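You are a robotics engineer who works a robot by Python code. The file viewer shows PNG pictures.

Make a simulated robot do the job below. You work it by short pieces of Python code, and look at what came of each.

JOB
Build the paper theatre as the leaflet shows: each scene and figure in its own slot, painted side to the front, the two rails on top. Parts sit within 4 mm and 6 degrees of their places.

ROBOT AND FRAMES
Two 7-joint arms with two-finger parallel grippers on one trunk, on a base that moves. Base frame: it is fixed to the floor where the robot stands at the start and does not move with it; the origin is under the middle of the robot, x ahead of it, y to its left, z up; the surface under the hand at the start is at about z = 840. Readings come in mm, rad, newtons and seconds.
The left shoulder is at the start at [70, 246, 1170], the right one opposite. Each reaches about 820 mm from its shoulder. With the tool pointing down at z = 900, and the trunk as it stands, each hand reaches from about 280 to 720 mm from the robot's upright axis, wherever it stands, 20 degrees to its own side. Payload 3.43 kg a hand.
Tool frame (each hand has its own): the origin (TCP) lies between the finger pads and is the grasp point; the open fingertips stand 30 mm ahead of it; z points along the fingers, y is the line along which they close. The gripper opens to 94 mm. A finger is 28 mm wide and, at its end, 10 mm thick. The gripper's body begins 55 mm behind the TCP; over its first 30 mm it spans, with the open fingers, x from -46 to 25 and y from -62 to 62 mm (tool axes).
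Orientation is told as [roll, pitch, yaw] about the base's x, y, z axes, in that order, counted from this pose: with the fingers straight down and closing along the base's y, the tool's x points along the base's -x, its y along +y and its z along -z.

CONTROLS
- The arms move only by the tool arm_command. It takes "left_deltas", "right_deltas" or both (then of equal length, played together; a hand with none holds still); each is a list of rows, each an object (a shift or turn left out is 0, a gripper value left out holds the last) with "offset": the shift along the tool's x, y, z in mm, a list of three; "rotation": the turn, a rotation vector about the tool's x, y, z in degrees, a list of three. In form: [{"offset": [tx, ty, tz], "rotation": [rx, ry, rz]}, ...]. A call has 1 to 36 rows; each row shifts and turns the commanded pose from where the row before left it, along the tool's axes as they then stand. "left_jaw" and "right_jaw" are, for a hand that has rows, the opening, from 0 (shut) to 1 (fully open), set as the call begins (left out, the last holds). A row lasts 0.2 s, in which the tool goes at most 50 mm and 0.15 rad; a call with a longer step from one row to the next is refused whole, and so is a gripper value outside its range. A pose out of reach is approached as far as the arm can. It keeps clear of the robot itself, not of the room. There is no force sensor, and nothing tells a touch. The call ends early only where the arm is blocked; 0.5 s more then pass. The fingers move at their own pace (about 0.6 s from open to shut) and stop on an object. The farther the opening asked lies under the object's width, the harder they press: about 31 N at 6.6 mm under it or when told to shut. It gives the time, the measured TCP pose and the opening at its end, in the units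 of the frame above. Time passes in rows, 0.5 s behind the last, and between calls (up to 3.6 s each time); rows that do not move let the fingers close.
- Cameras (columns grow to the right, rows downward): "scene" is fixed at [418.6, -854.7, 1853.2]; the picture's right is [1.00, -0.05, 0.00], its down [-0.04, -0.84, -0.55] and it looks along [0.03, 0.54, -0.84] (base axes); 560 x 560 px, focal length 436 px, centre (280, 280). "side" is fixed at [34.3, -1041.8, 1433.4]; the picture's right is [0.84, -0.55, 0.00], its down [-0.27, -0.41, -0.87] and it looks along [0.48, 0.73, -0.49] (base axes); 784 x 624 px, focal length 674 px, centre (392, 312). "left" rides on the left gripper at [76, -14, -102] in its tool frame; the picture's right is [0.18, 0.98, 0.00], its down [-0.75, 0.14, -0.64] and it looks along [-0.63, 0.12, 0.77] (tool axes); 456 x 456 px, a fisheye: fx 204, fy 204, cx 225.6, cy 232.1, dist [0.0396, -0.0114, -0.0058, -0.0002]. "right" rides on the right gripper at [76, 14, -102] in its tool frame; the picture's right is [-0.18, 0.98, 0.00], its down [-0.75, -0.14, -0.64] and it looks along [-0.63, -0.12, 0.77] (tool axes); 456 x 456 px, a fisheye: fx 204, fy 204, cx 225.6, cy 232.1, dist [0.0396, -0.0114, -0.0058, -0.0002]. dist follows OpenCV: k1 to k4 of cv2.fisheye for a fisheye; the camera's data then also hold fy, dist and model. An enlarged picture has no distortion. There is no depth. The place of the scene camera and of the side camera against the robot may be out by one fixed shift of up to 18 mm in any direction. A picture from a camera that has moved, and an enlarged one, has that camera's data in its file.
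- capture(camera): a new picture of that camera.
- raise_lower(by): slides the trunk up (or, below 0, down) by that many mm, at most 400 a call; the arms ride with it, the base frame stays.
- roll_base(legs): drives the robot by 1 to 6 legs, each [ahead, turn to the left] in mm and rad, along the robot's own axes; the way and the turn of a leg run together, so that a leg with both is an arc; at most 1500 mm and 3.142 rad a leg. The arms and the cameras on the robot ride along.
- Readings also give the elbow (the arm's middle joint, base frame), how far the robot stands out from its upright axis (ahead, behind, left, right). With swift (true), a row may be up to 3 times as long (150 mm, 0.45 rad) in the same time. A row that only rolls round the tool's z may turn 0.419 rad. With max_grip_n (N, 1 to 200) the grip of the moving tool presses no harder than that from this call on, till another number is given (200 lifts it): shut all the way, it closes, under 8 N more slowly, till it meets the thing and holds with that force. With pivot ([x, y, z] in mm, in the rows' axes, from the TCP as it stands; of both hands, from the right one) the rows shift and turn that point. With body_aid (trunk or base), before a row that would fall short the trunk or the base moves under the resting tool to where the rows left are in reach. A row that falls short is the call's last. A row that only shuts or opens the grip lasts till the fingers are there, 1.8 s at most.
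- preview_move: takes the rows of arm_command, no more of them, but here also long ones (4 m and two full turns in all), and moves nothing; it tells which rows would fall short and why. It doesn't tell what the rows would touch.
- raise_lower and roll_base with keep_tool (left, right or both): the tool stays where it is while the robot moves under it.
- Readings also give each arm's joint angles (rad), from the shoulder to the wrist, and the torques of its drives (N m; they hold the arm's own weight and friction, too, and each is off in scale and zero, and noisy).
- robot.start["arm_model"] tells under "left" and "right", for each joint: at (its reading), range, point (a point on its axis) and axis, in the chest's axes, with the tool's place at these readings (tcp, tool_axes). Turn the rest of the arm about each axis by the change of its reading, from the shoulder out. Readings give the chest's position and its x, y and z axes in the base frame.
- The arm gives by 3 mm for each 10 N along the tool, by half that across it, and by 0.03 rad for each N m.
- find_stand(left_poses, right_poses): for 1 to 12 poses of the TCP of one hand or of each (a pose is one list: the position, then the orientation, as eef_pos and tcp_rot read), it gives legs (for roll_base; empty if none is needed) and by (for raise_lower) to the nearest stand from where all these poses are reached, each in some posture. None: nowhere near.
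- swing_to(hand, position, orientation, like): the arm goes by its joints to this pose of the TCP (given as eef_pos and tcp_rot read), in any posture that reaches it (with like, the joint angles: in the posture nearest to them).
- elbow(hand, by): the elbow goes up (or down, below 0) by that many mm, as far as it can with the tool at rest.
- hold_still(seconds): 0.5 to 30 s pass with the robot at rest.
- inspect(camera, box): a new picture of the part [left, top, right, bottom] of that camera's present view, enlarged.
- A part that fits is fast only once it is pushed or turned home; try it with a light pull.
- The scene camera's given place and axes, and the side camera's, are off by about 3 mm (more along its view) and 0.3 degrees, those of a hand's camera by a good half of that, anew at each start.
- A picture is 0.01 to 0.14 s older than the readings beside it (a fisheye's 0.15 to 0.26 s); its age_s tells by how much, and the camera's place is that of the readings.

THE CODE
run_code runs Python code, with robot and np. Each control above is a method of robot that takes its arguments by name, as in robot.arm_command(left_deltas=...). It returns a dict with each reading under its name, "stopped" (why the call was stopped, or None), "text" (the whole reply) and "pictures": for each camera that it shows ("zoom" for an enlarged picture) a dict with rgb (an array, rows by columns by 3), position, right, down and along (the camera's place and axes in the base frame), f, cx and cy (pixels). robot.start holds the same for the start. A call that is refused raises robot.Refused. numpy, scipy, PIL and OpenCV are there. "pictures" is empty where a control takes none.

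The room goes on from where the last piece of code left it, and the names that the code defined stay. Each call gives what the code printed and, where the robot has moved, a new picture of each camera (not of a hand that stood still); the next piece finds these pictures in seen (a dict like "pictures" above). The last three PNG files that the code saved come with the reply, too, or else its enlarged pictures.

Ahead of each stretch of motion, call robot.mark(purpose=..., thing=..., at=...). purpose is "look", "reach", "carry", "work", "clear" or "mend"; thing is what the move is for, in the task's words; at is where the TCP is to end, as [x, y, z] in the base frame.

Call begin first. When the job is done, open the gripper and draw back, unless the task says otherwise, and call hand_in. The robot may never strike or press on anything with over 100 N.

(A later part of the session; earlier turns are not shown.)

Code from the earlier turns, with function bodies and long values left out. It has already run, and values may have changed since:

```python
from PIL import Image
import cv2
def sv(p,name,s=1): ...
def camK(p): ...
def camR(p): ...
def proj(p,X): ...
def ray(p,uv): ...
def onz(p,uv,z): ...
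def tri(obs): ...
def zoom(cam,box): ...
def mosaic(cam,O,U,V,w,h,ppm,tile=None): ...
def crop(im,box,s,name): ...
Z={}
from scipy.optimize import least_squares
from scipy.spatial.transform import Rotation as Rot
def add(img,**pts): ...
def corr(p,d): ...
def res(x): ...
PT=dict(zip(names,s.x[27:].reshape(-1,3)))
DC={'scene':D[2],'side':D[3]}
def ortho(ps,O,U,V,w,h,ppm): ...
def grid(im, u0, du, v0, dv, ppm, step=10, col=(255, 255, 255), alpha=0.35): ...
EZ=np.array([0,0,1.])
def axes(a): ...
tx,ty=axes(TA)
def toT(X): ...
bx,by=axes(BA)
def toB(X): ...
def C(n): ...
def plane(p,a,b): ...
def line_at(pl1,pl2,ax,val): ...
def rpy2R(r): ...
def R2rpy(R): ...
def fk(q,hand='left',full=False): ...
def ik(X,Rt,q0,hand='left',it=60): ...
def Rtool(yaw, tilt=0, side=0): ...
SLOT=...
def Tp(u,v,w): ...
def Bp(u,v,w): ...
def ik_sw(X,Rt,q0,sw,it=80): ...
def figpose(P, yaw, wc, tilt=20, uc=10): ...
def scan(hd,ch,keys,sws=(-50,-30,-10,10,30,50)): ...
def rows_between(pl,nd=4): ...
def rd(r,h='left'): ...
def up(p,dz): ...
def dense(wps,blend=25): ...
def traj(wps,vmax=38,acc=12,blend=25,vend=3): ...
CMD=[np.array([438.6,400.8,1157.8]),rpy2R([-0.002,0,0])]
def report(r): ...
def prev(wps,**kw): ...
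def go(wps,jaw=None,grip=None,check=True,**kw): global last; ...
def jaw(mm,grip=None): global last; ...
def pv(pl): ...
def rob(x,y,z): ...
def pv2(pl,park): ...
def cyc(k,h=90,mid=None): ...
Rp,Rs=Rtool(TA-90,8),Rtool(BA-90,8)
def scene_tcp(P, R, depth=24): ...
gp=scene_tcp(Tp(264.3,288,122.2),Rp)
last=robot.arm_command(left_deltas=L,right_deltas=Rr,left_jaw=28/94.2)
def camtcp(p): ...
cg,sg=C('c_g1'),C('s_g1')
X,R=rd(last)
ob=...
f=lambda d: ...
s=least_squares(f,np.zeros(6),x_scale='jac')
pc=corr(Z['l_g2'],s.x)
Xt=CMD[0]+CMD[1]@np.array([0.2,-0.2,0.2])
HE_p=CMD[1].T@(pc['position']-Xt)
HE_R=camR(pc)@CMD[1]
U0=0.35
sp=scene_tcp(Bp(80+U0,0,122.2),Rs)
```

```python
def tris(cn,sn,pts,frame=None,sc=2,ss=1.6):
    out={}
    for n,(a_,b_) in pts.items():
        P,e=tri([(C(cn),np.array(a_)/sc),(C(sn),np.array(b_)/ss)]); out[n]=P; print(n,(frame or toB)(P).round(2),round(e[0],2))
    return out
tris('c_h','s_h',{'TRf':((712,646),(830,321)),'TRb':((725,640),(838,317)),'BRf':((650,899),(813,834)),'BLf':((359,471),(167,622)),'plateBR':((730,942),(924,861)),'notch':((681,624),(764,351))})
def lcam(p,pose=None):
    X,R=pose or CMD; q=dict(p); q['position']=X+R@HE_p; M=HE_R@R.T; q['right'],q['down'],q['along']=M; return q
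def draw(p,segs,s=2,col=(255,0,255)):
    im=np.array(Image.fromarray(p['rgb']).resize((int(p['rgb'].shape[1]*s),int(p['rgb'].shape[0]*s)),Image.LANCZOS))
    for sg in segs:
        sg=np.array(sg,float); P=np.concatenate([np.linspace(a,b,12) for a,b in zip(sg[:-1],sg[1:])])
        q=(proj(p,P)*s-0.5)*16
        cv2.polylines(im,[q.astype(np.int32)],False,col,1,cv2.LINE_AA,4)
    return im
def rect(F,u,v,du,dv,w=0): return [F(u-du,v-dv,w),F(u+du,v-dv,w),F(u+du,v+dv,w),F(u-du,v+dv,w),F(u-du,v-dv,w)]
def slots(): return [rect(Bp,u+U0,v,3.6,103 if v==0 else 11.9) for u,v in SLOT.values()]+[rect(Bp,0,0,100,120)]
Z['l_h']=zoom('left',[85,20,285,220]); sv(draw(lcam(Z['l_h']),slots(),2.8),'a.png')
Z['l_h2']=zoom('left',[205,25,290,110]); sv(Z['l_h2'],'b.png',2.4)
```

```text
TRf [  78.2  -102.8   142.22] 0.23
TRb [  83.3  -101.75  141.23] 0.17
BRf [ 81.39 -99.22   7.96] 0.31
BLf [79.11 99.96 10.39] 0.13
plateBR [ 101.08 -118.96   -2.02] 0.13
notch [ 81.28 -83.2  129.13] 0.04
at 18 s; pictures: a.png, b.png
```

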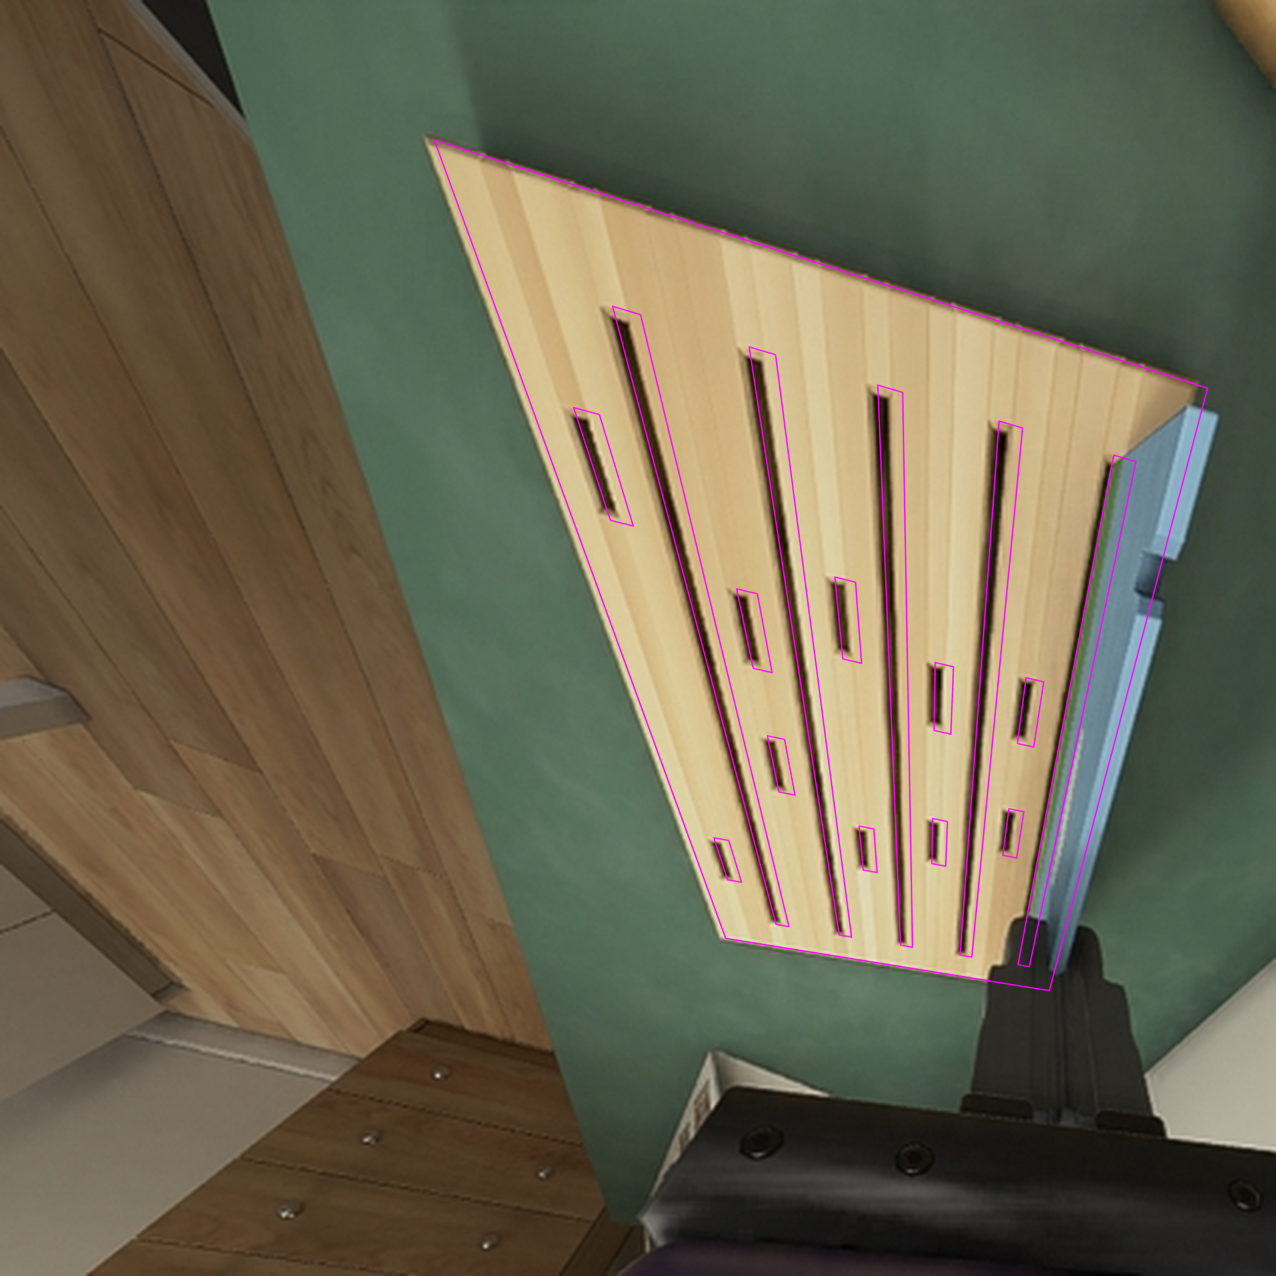

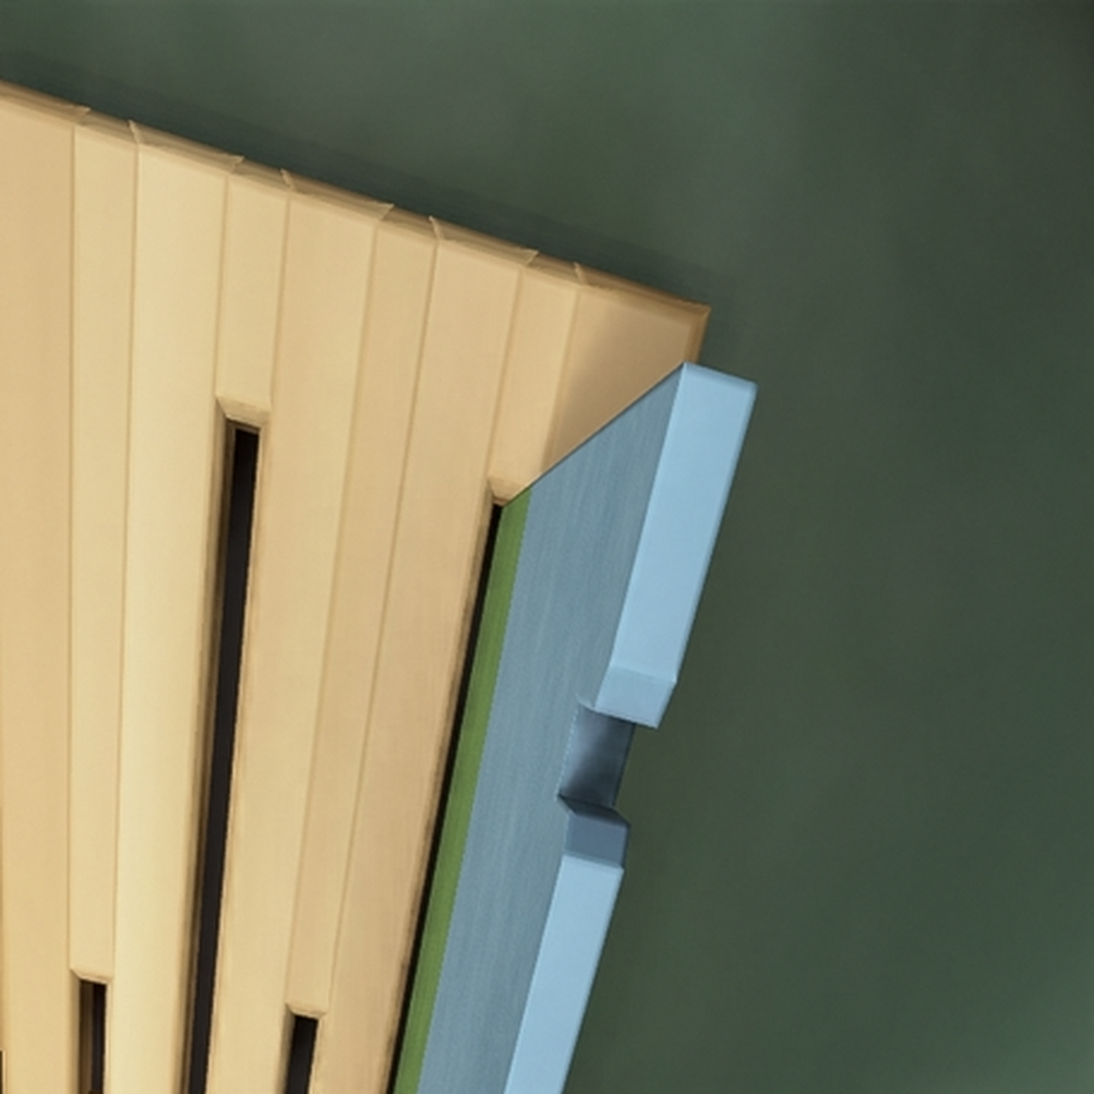

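```python
from scipy.ndimage import map_coordinates, gaussian_filter1d
def gray(p):
    if '_g' not in p: p['_g']=np.log(p['rgb'].astype(np.float32).mean(2)+25)
    return p['_g']
def slot_samples(keys):
    S=[]  # point, outward normal (3D), kind
    for k in keys:
        u,v=SLOT[k]; u+=U0; hl=101.2 if v==0 else 10.3; hw=2.3
        for sg in (-1,1):
            for vv in np.arange(v-hl+2,v+hl-1.9,4 if v==0 else 2): S.append((Bp(u+sg*hw,vv,-1.4),sg*bx,0))
            for uu in (-1,0,1): S.append((Bp(u+uu,v+sg*hl,-1.4),sg*by,1))
    return S
def find_edges(p,S,rng,mincon=0.45):
    g=gray(p); H,W=g.shape; P=np.array([s[0] for s in S]); N=np.array([s[1] for s in S]); Tn=np.cross(N,EZ)
    q=proj(p,P); qt=proj(p,P+Tn*0.5)-q; qn=proj(p,P+N*0.5)-q
    t=qt/np.linalg.norm(qt,axis=1)[:,None]; n=np.stack([-t[:,1],t[:,0]],1); sc=(n*qn).sum(1)*2; n*=np.sign(sc)[:,None]; sc=np.abs(sc)
    out=[]
    for i in range(len(S)):
        r=rng*sc[i]+1.5
        if not(r+3<q[i,0]<W-r-3 and r+3<q[i,1]<H-r-3): continue
        d=np.arange(-r,r+.01,0.25); pr=0
        for a in (-1,0,1):
            xy=q[i]+d[:,None]*n[i]+a*t[i]-0.5; pr=pr+map_coordinates(g,[xy[:,1],xy[:,0]],order=1)/3
        lin=np.exp(pr); gr=gaussian_filter1d(lin,2.5,order=1); j=np.argmax(gr)
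        if j<3 or j>len(d)-4: continue
        con=pr[min(j+10,len(d)-1)]-pr[max(j-10,0)]
        if con<mincon: continue
        w=np.maximum(gr[max(j-4,0):j+5]-gr[j]*0.6,0); dd=(w*d[max(j-4,0):j+5]).sum()/w.sum()
        out.append((i,q[i]+dd*n[i],n[i],sc[i]))
    return out
def corr_c(p,d,c):  # turn about the point c, then shift
    R=Rot.from_rotvec(d[3:6]).as_matrix(); q=dict(p); q['position']=c+R@(np.array(p['position'])-c)+d[:3]
    for k in ('right','down','along'): q[k]=R@np.array(p[k])
    return q
def fit_plate(ps,keys,c=None,d0=None,rngs=(3.2,2,1.2,1.0),sig=(2,0.5)):
    S=slot_samples(keys); c=CMD[0].copy() if c is None else c; x=np.zeros(8) if d0 is None else np.array(d0,float)
    for p in ps: gray(p)
    for rng in rngs:
        E=[find_edges(corr_c(p,x,c),S,rng) for p in ps]
        def f(x):
            r=[]
            for p,e in zip(ps,E):
                if not e: continue
                P=np.array([S[i][0]+S[i][1]*x[6+S[i][2]] for i,_,_,_ in e]); q=proj(corr_c(p,x,c),P)
                r.append(((q-np.array([a[1] for a in e]))*np.array([a[2] for a in e])).sum(1)/np.array([a[3] for a in e])/0.15)
            return np.concatenate(r+[x[:3]/sig[0],x[3:6]/np.radians(sig[1]),x[6:]/0.4])
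        s=least_squares(f,x,loss='cauchy',x_scale=[1,1,1,.01,.01,.01,1,1]); x=s.x
    print('edges',[len(e) for e in E],'median mm',round(float(np.median(np.abs(s.fun))*0.15),3),'| hand off CMD in plate axes',np.round([x[:3]@bx,x[:3]@by,x[2]],2),'deg',np.degrees([x[3:6]@bx,x[3:6]@by,x[5]]).round(2),'bias',x[6:8].round(2))
    return x,[corr_c(p,x,c) for p in ps]
def tiles(boxes,cam='left'): return [lcam(zoom(cam,b)) if cam=='left' else corr(zoom(cam,b),DC[cam]) for b in boxes]
ps=tiles([[90,25,190,125],[175,25,275,125],[90,105,190,205],[165,105,265,205]])
free=[k for k in SLOT if k!='blue']
x,pf=fit_plate(ps,free)
def top_view(pf,u0,u1,v0,v1,w,ppm,F=Bp,ax=None,step=5):
    ax=ax or (bx,by); out=None
    uu,vv=np.meshgrid(u1-(np.arange(int((u1-u0)*ppm))+.5)/ppm,v1-(np.arange(int((v1-v0)*ppm))+.5)/ppm,indexing='ij')
    P=F(0,0,w)+uu[...,None]*ax[0]+vv[...,None]*ax[1]; out=np.zeros(uu.shape+(3,),np.uint8); best=np.zeros(uu.shape)
    for p in pf:
        q=(proj(p,P.reshape(-1,3))-.5).astype(np.float32).reshape(uu.shape+(2,)); H,W=p['rgb'].shape[:2]
        m=np.minimum(np.minimum(q[...,0],W-1-q[...,0]),np.minimum(q[...,1],H-1-q[...,1])); m=np.where(m>0,p['f']+m*1e-3,0)
        im=cv2.remap(p['rgb'],q[...,0],q[...,1],cv2.INTER_CUBIC); out[m>best]=im[m>best]; best=np.maximum(m,best)
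    return grid(out,v1,-1,u1,-1,ppm,step,col=(0,0,255),alpha=0.3)
hi=[corr_c(lcam(zoom('left',b)),x,CMD[0]) for b in ([215,30,291,106],[195,100,271,176])]
sv(np.vstack([top_view(pf+hi,35,95,-20,110,7.5,12),top_view(pf+hi,35,70,-20,110,-1.4,12)]),'a.png')
```

```text
edges [495, 186, 357, 208] median mm 0.052 | hand off CMD in plate axes [ 2.62 -2.15 -1.38] deg [ 0.57 -0.08 -0.11] bias [ 0.   -0.61]
at 18 s; pictures: a.png
```

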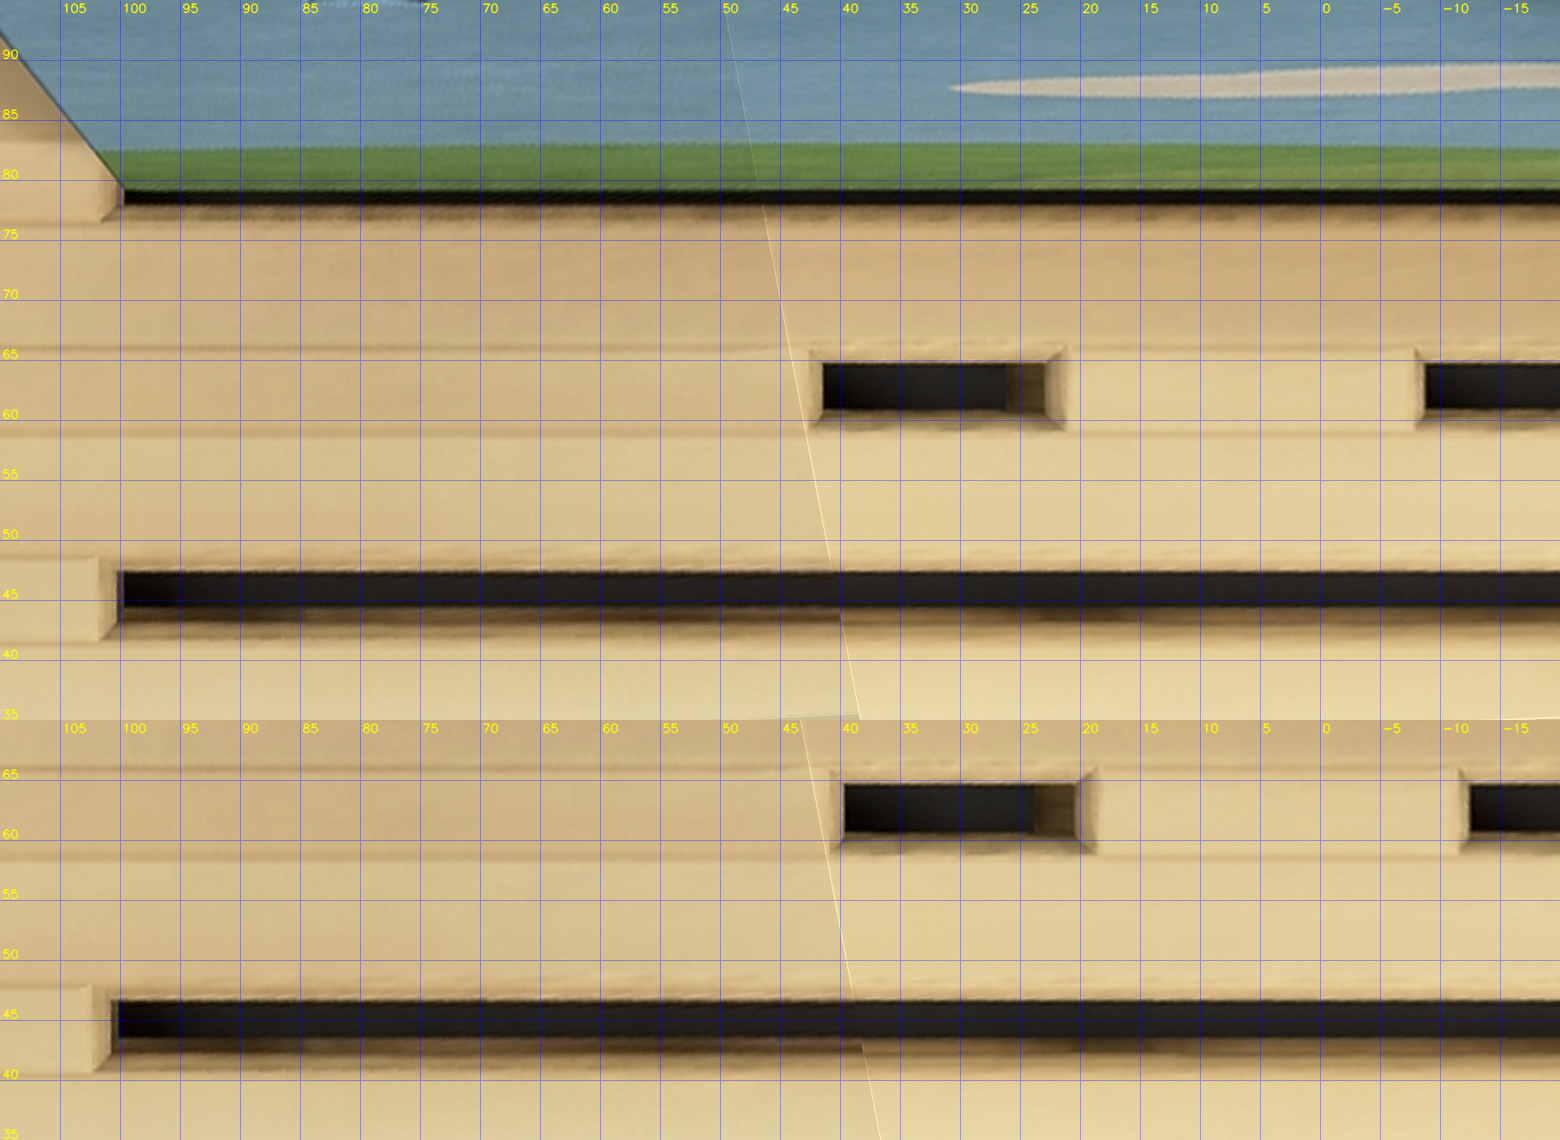

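```python
def toolcam(p,hp,hR):
    q=dict(p); q['position']=np.array(hp); q['right'],q['down'],q['along']=hR; return q
zt=[zoom('left',[78,240,198,360]),zoom('left',[270,255,390,375])]
sv(np.hstack([np.clip(z['rgb'].astype(float)*2.2,0,255).astype(np.uint8) for z in zt]),'a.png',2)
robot.mark(purpose='carry',thing='blue back scene',at=list(sp))
Rs2=Rot.from_rotvec(bx*np.radians(-0.25)).as_matrix()@Rs
off=-bx*0.95+by*0.9
go([(sp+off+EZ*15,Rs2,2,6),(sp+off+EZ*1.0,Rs2,0,6)])
Z['s_h']=zoom('side',[325,195,470,330]); sv(Z['s_h'],'b.png',1.6)
```

```text
4 rows t 18.8 stopped None | pos [621.4 -78.9 997.1] read-cmd [-1.2  2.6  8.7] [-1.06 -0.6  -0.09] gap 3.6 
 q [2.101, -0.065, -0.178, 0.965, 0.684, -1.232, -0.576] tau [13.98, -0.79, 0.31, -5.38, 0.13, 0.43, -0.04] elbow [315.7, 60.1, 1289.9] chest z 1167.6
at 19 s; pictures: scene, left, side, a.png, b.png
```

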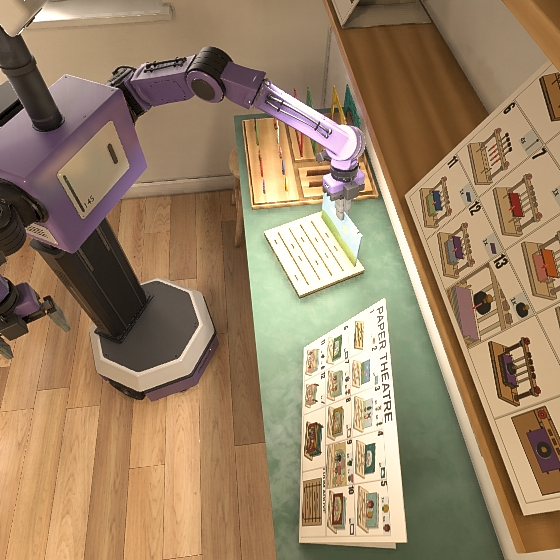

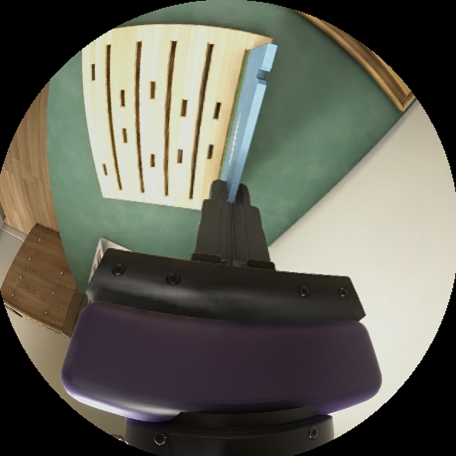

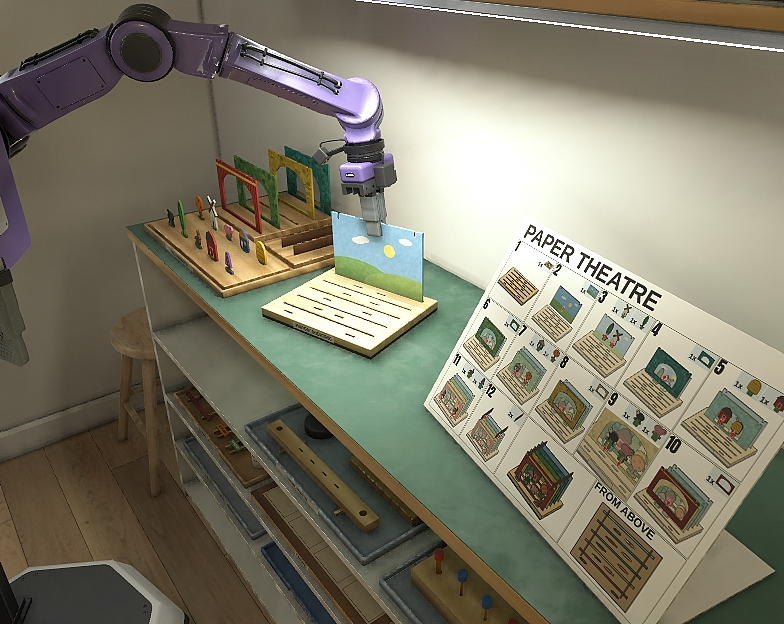

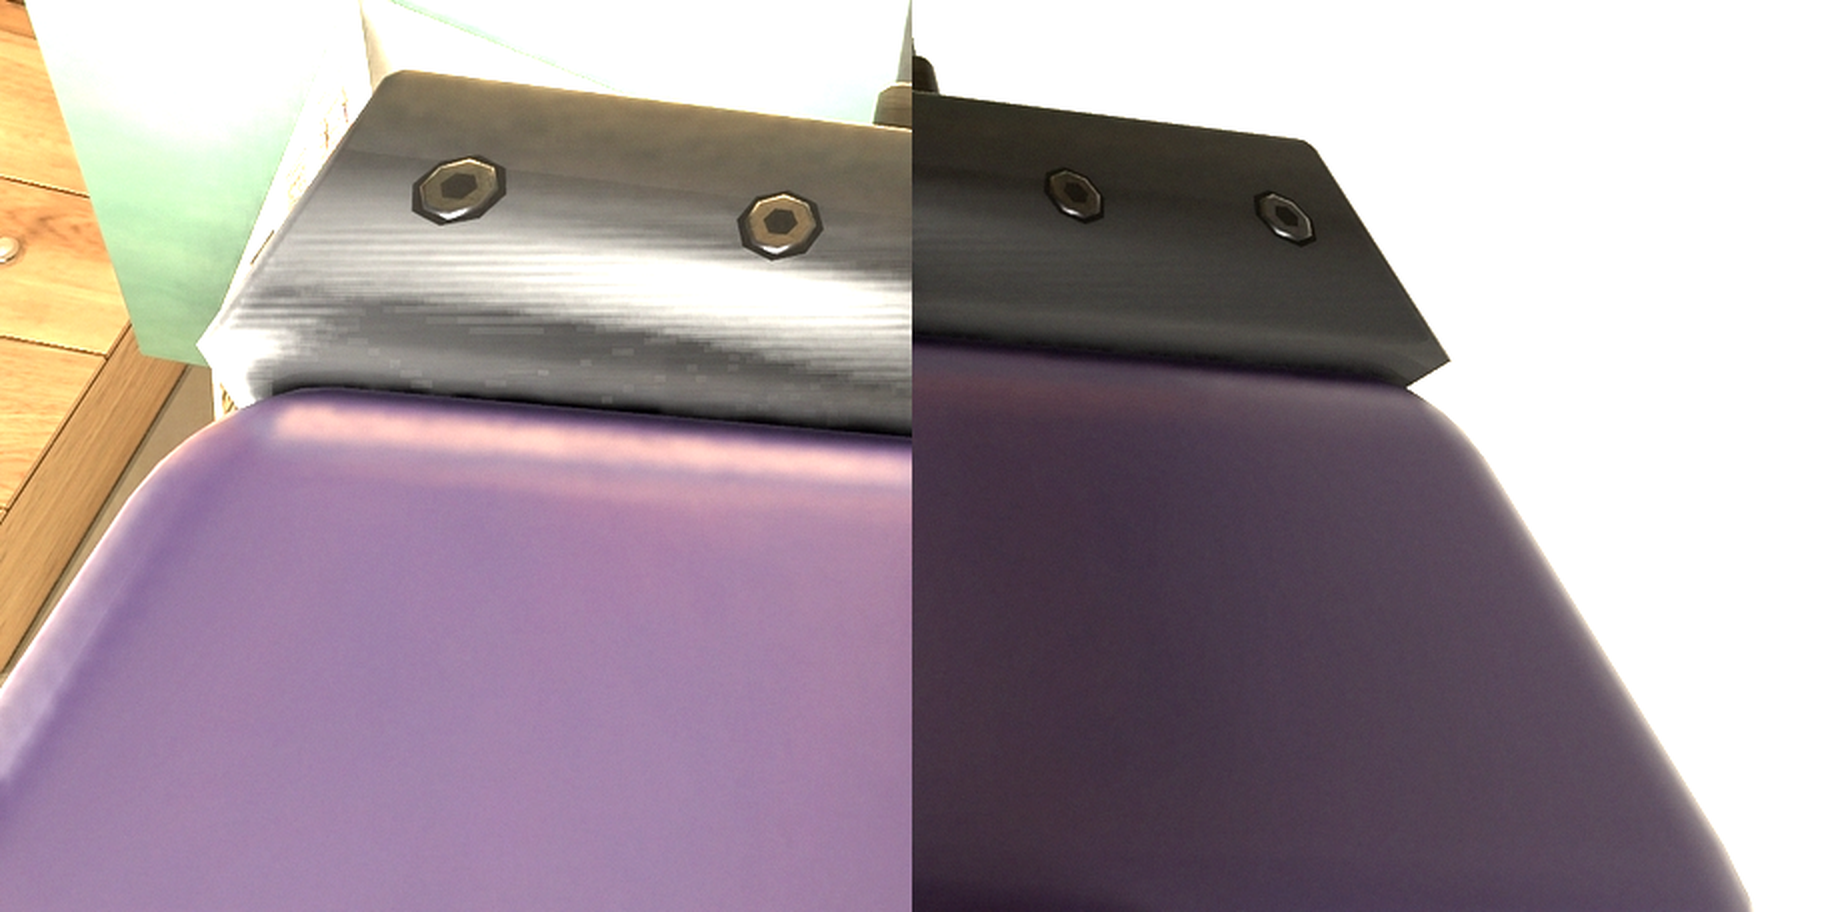

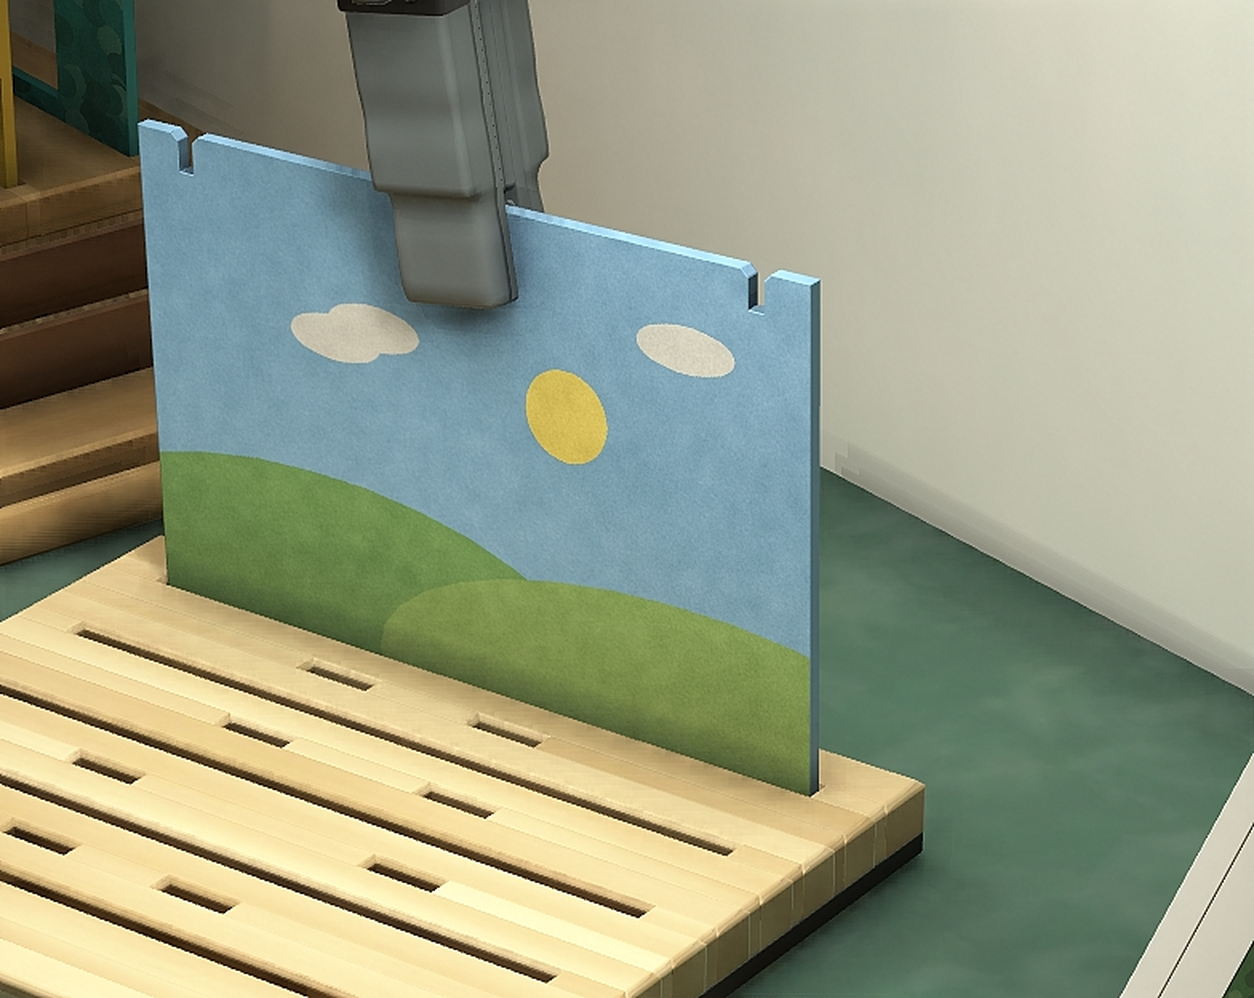

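```python
def lt(boxes,pose): return [lcam(zoom('left',b),pose) for b in boxes]
pose=rd(last)
ps=lt([[85,25,185,125],[175,25,275,125],[85,105,185,205],[165,105,265,205]],pose)
x2,pf=fit_plate(ps,free,c=pose[0],rngs=(4,3,2,1.2,1.0))
hi=[corr_c(p,x2,pose[0]) for p in lt([[215,30,291,106],[195,100,271,176],[190,150,266,226]],pose)]
sv(np.vstack([top_view(pf+hi,68,92,-20,110,0,12),top_view(pf+hi,68,92,-110,20,0,12)]),'a.png')
TLf=onz(hi[0],(0,0),0)
Z['c_h']=zoom('scene',[300,190,393.4,283.4]); sv(Z['c_h'],'b.png',2)
sv(hi[0],'c.png',2.4)
for nm,uv in (('TL',(138,124)),('TR',(812,282))):
    p=C('s_h'); d=ray(p,np.array(uv)/1.6); o=p['position']; t=((Bp(78.3,0,0)-o)@bx)/(d@bx); print(nm,toB(o+d*t).round(1))
```

```text
edges [448, 167, 371, 208] median mm 0.045 | hand off CMD in plate axes [ 2.77 -3.18 -3.71] deg [ 0.76 -0.22 -0.1 ] bias [-0.01 -0.61]
TL [ 78.3 102.3 127.1]
TR [ 78.3 -98.3 132.5]
at 19 s; pictures: a.png, b.png, c.png
```

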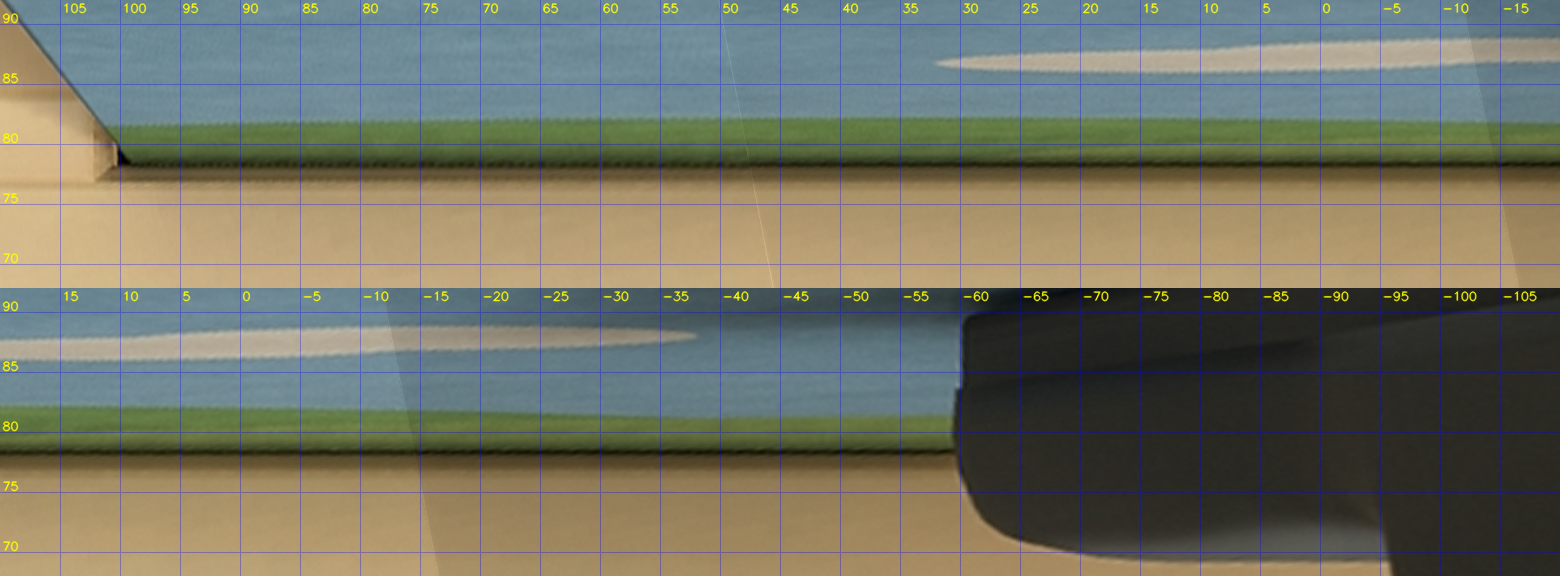

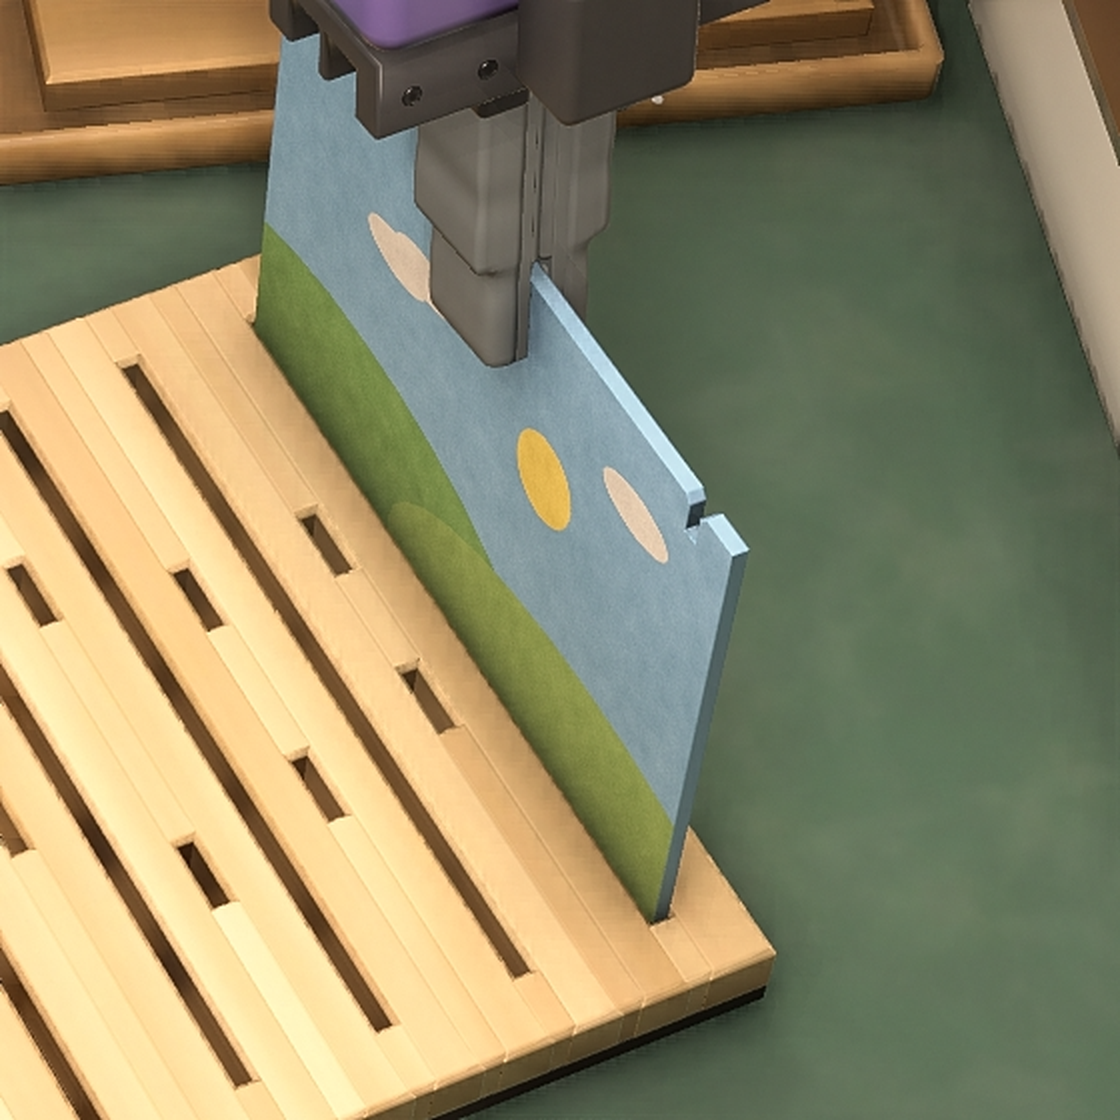

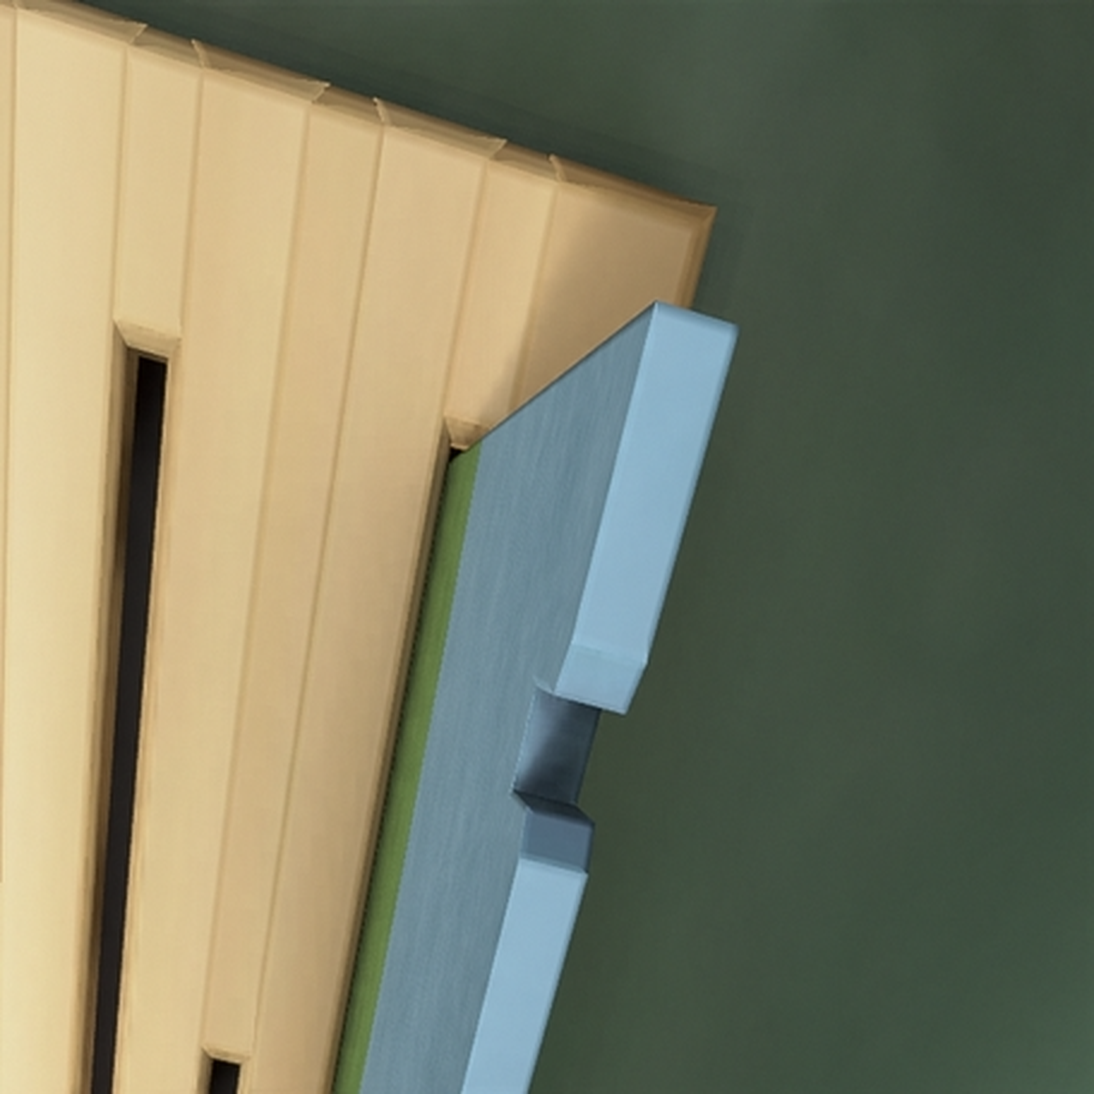

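```python
def onu(p,uv,u,F=Bp,ax=None):
    ax=bx if ax is None else ax
    d=ray(p,uv); o=p['position']; return o+d*((F(u,0,0)-o)@ax)/(d@ax)
ph=corr(zoom('side',[325,185,470,320]),DC['side'])
print('hover was',[toB(onu(ph,np.array(uv)/1.6,79.3)).round(1) for uv in ((150,141),(830,321),(175,633),(805,840))])
robot.mark(purpose='mend',thing='blue back scene',at=list(sp+off))
Rs3=Rot.from_rotvec(bx*np.radians(0.25)).as_matrix()@Rs
off=-bx*0.95+by*1.3
go([(sp+off+EZ*9.5,Rs3,0,5),(sp+off+EZ*9.6,Rs3,0,0.2),(sp+off+EZ*2.0,Rs3,0,4)])
Z['s_h']=zoom('side',[325,195,470,330]); sv(Z['s_h'],'b.png',1.6)
```

```text
hover was [array([ 79.3,  98.4, 142.5]), array([  79.3, -102.3,  141.7]), array([79.3, 97.7,  7.8]), array([ 79.3, -98.7,   6.9])]
5 rows t 20.1 stopped None | pos [622.  -82.6 991. ] read-cmd [-0.5 -1.5  1.6] [-0.26 -0.23 -0.27] gap 3.6 
 q [2.084, -0.072, -0.18, 0.942, 0.677, -1.257, -0.55] tau [18.85, 1.29, -0.75, -8.2, 0.24, 0.21, -0.09] elbow [314.9, 56.1, 1287.4] chest z 1170.7
at 20 s; pictures: scene, left, side, b.png
```

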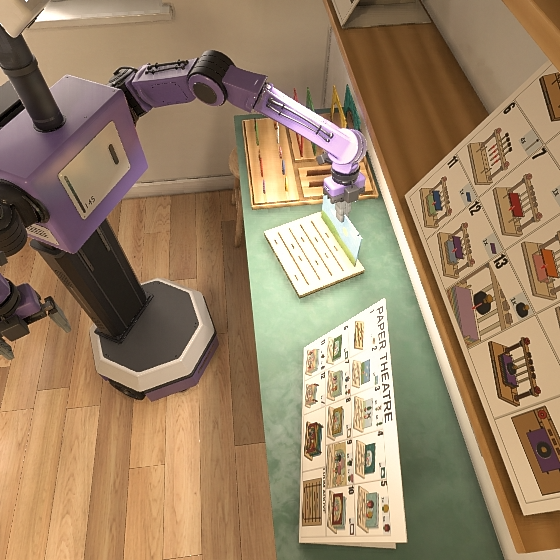

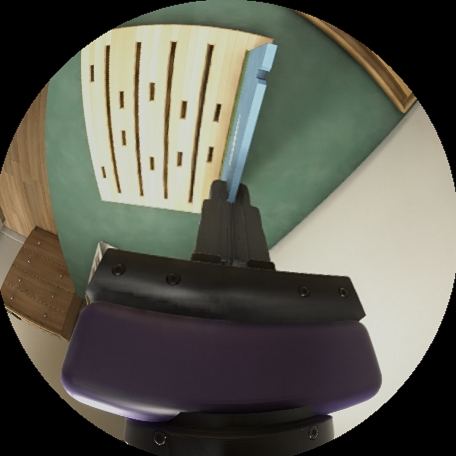

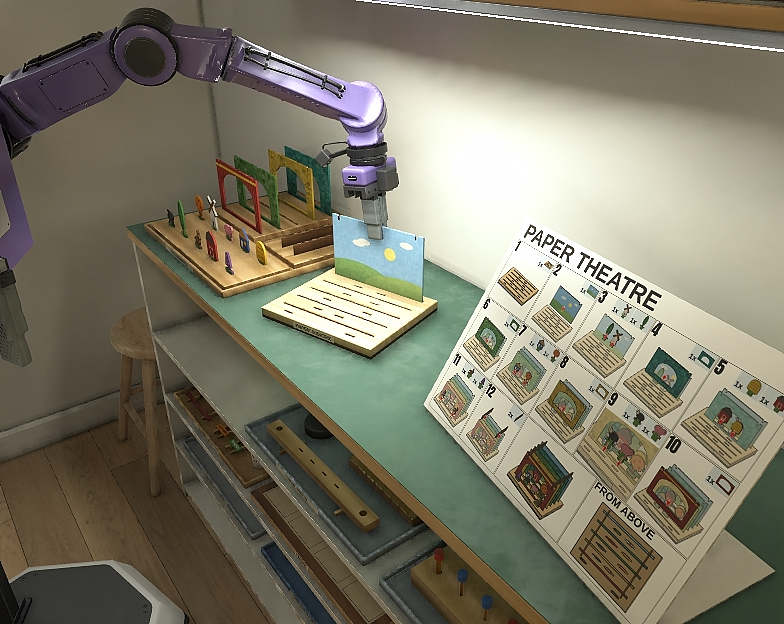

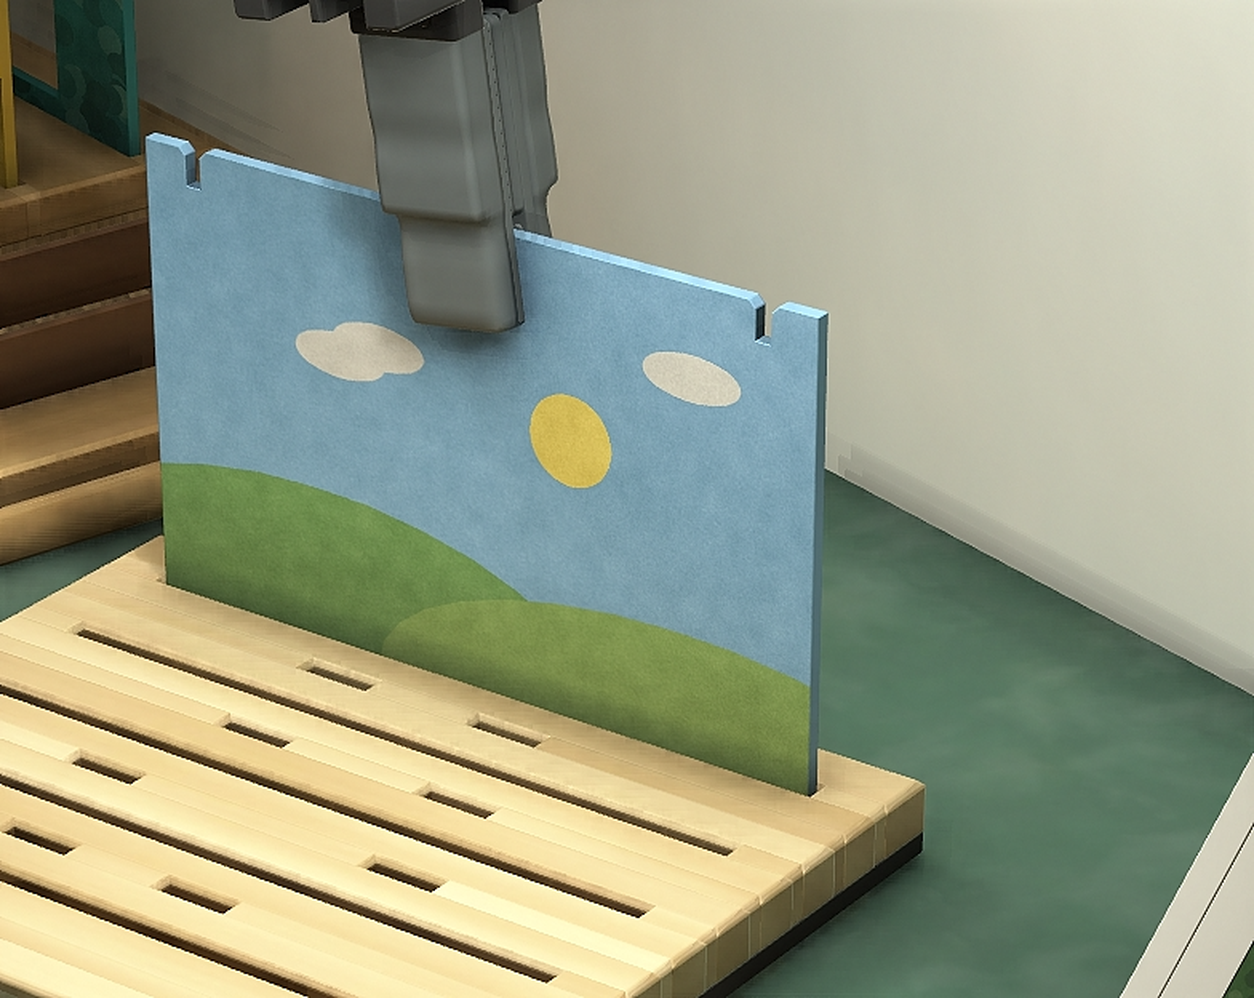

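```python
print([toB(onu(C('s_h'),np.array(uv)/1.6,78.3)).round(1) for uv in ((146,137),(820,317))])
robot.mark(purpose='work',thing='blue back scene',at=list(sp+off))
go([(sp+off-EZ*2.0,Rs3,0,3)])
Z['s_h']=zoom('side',[325,195,470,330]); sv(Z['s_h'],'b.png',1.6)
```

```text
[array([ 78.3,  99.9, 124.2]), array([  78.3, -100.7,  124.5])]
2 rows t 20.9 stopped None | pos [620.7 -83.2 989.4] read-cmd [-1.8 -2.1  4. ] [ 0.02 -0.17 -0.32] gap 3.6 
 q [2.075, -0.073, -0.182, 0.935, 0.674, -1.255, -0.548] tau [17.03, 0.7, -1.45, -6.81, 0.19, 0.05, -0.08] elbow [316.8, 55.4, 1284.5] chest z 1168.9
at 21 s; pictures: scene, side, b.png
```

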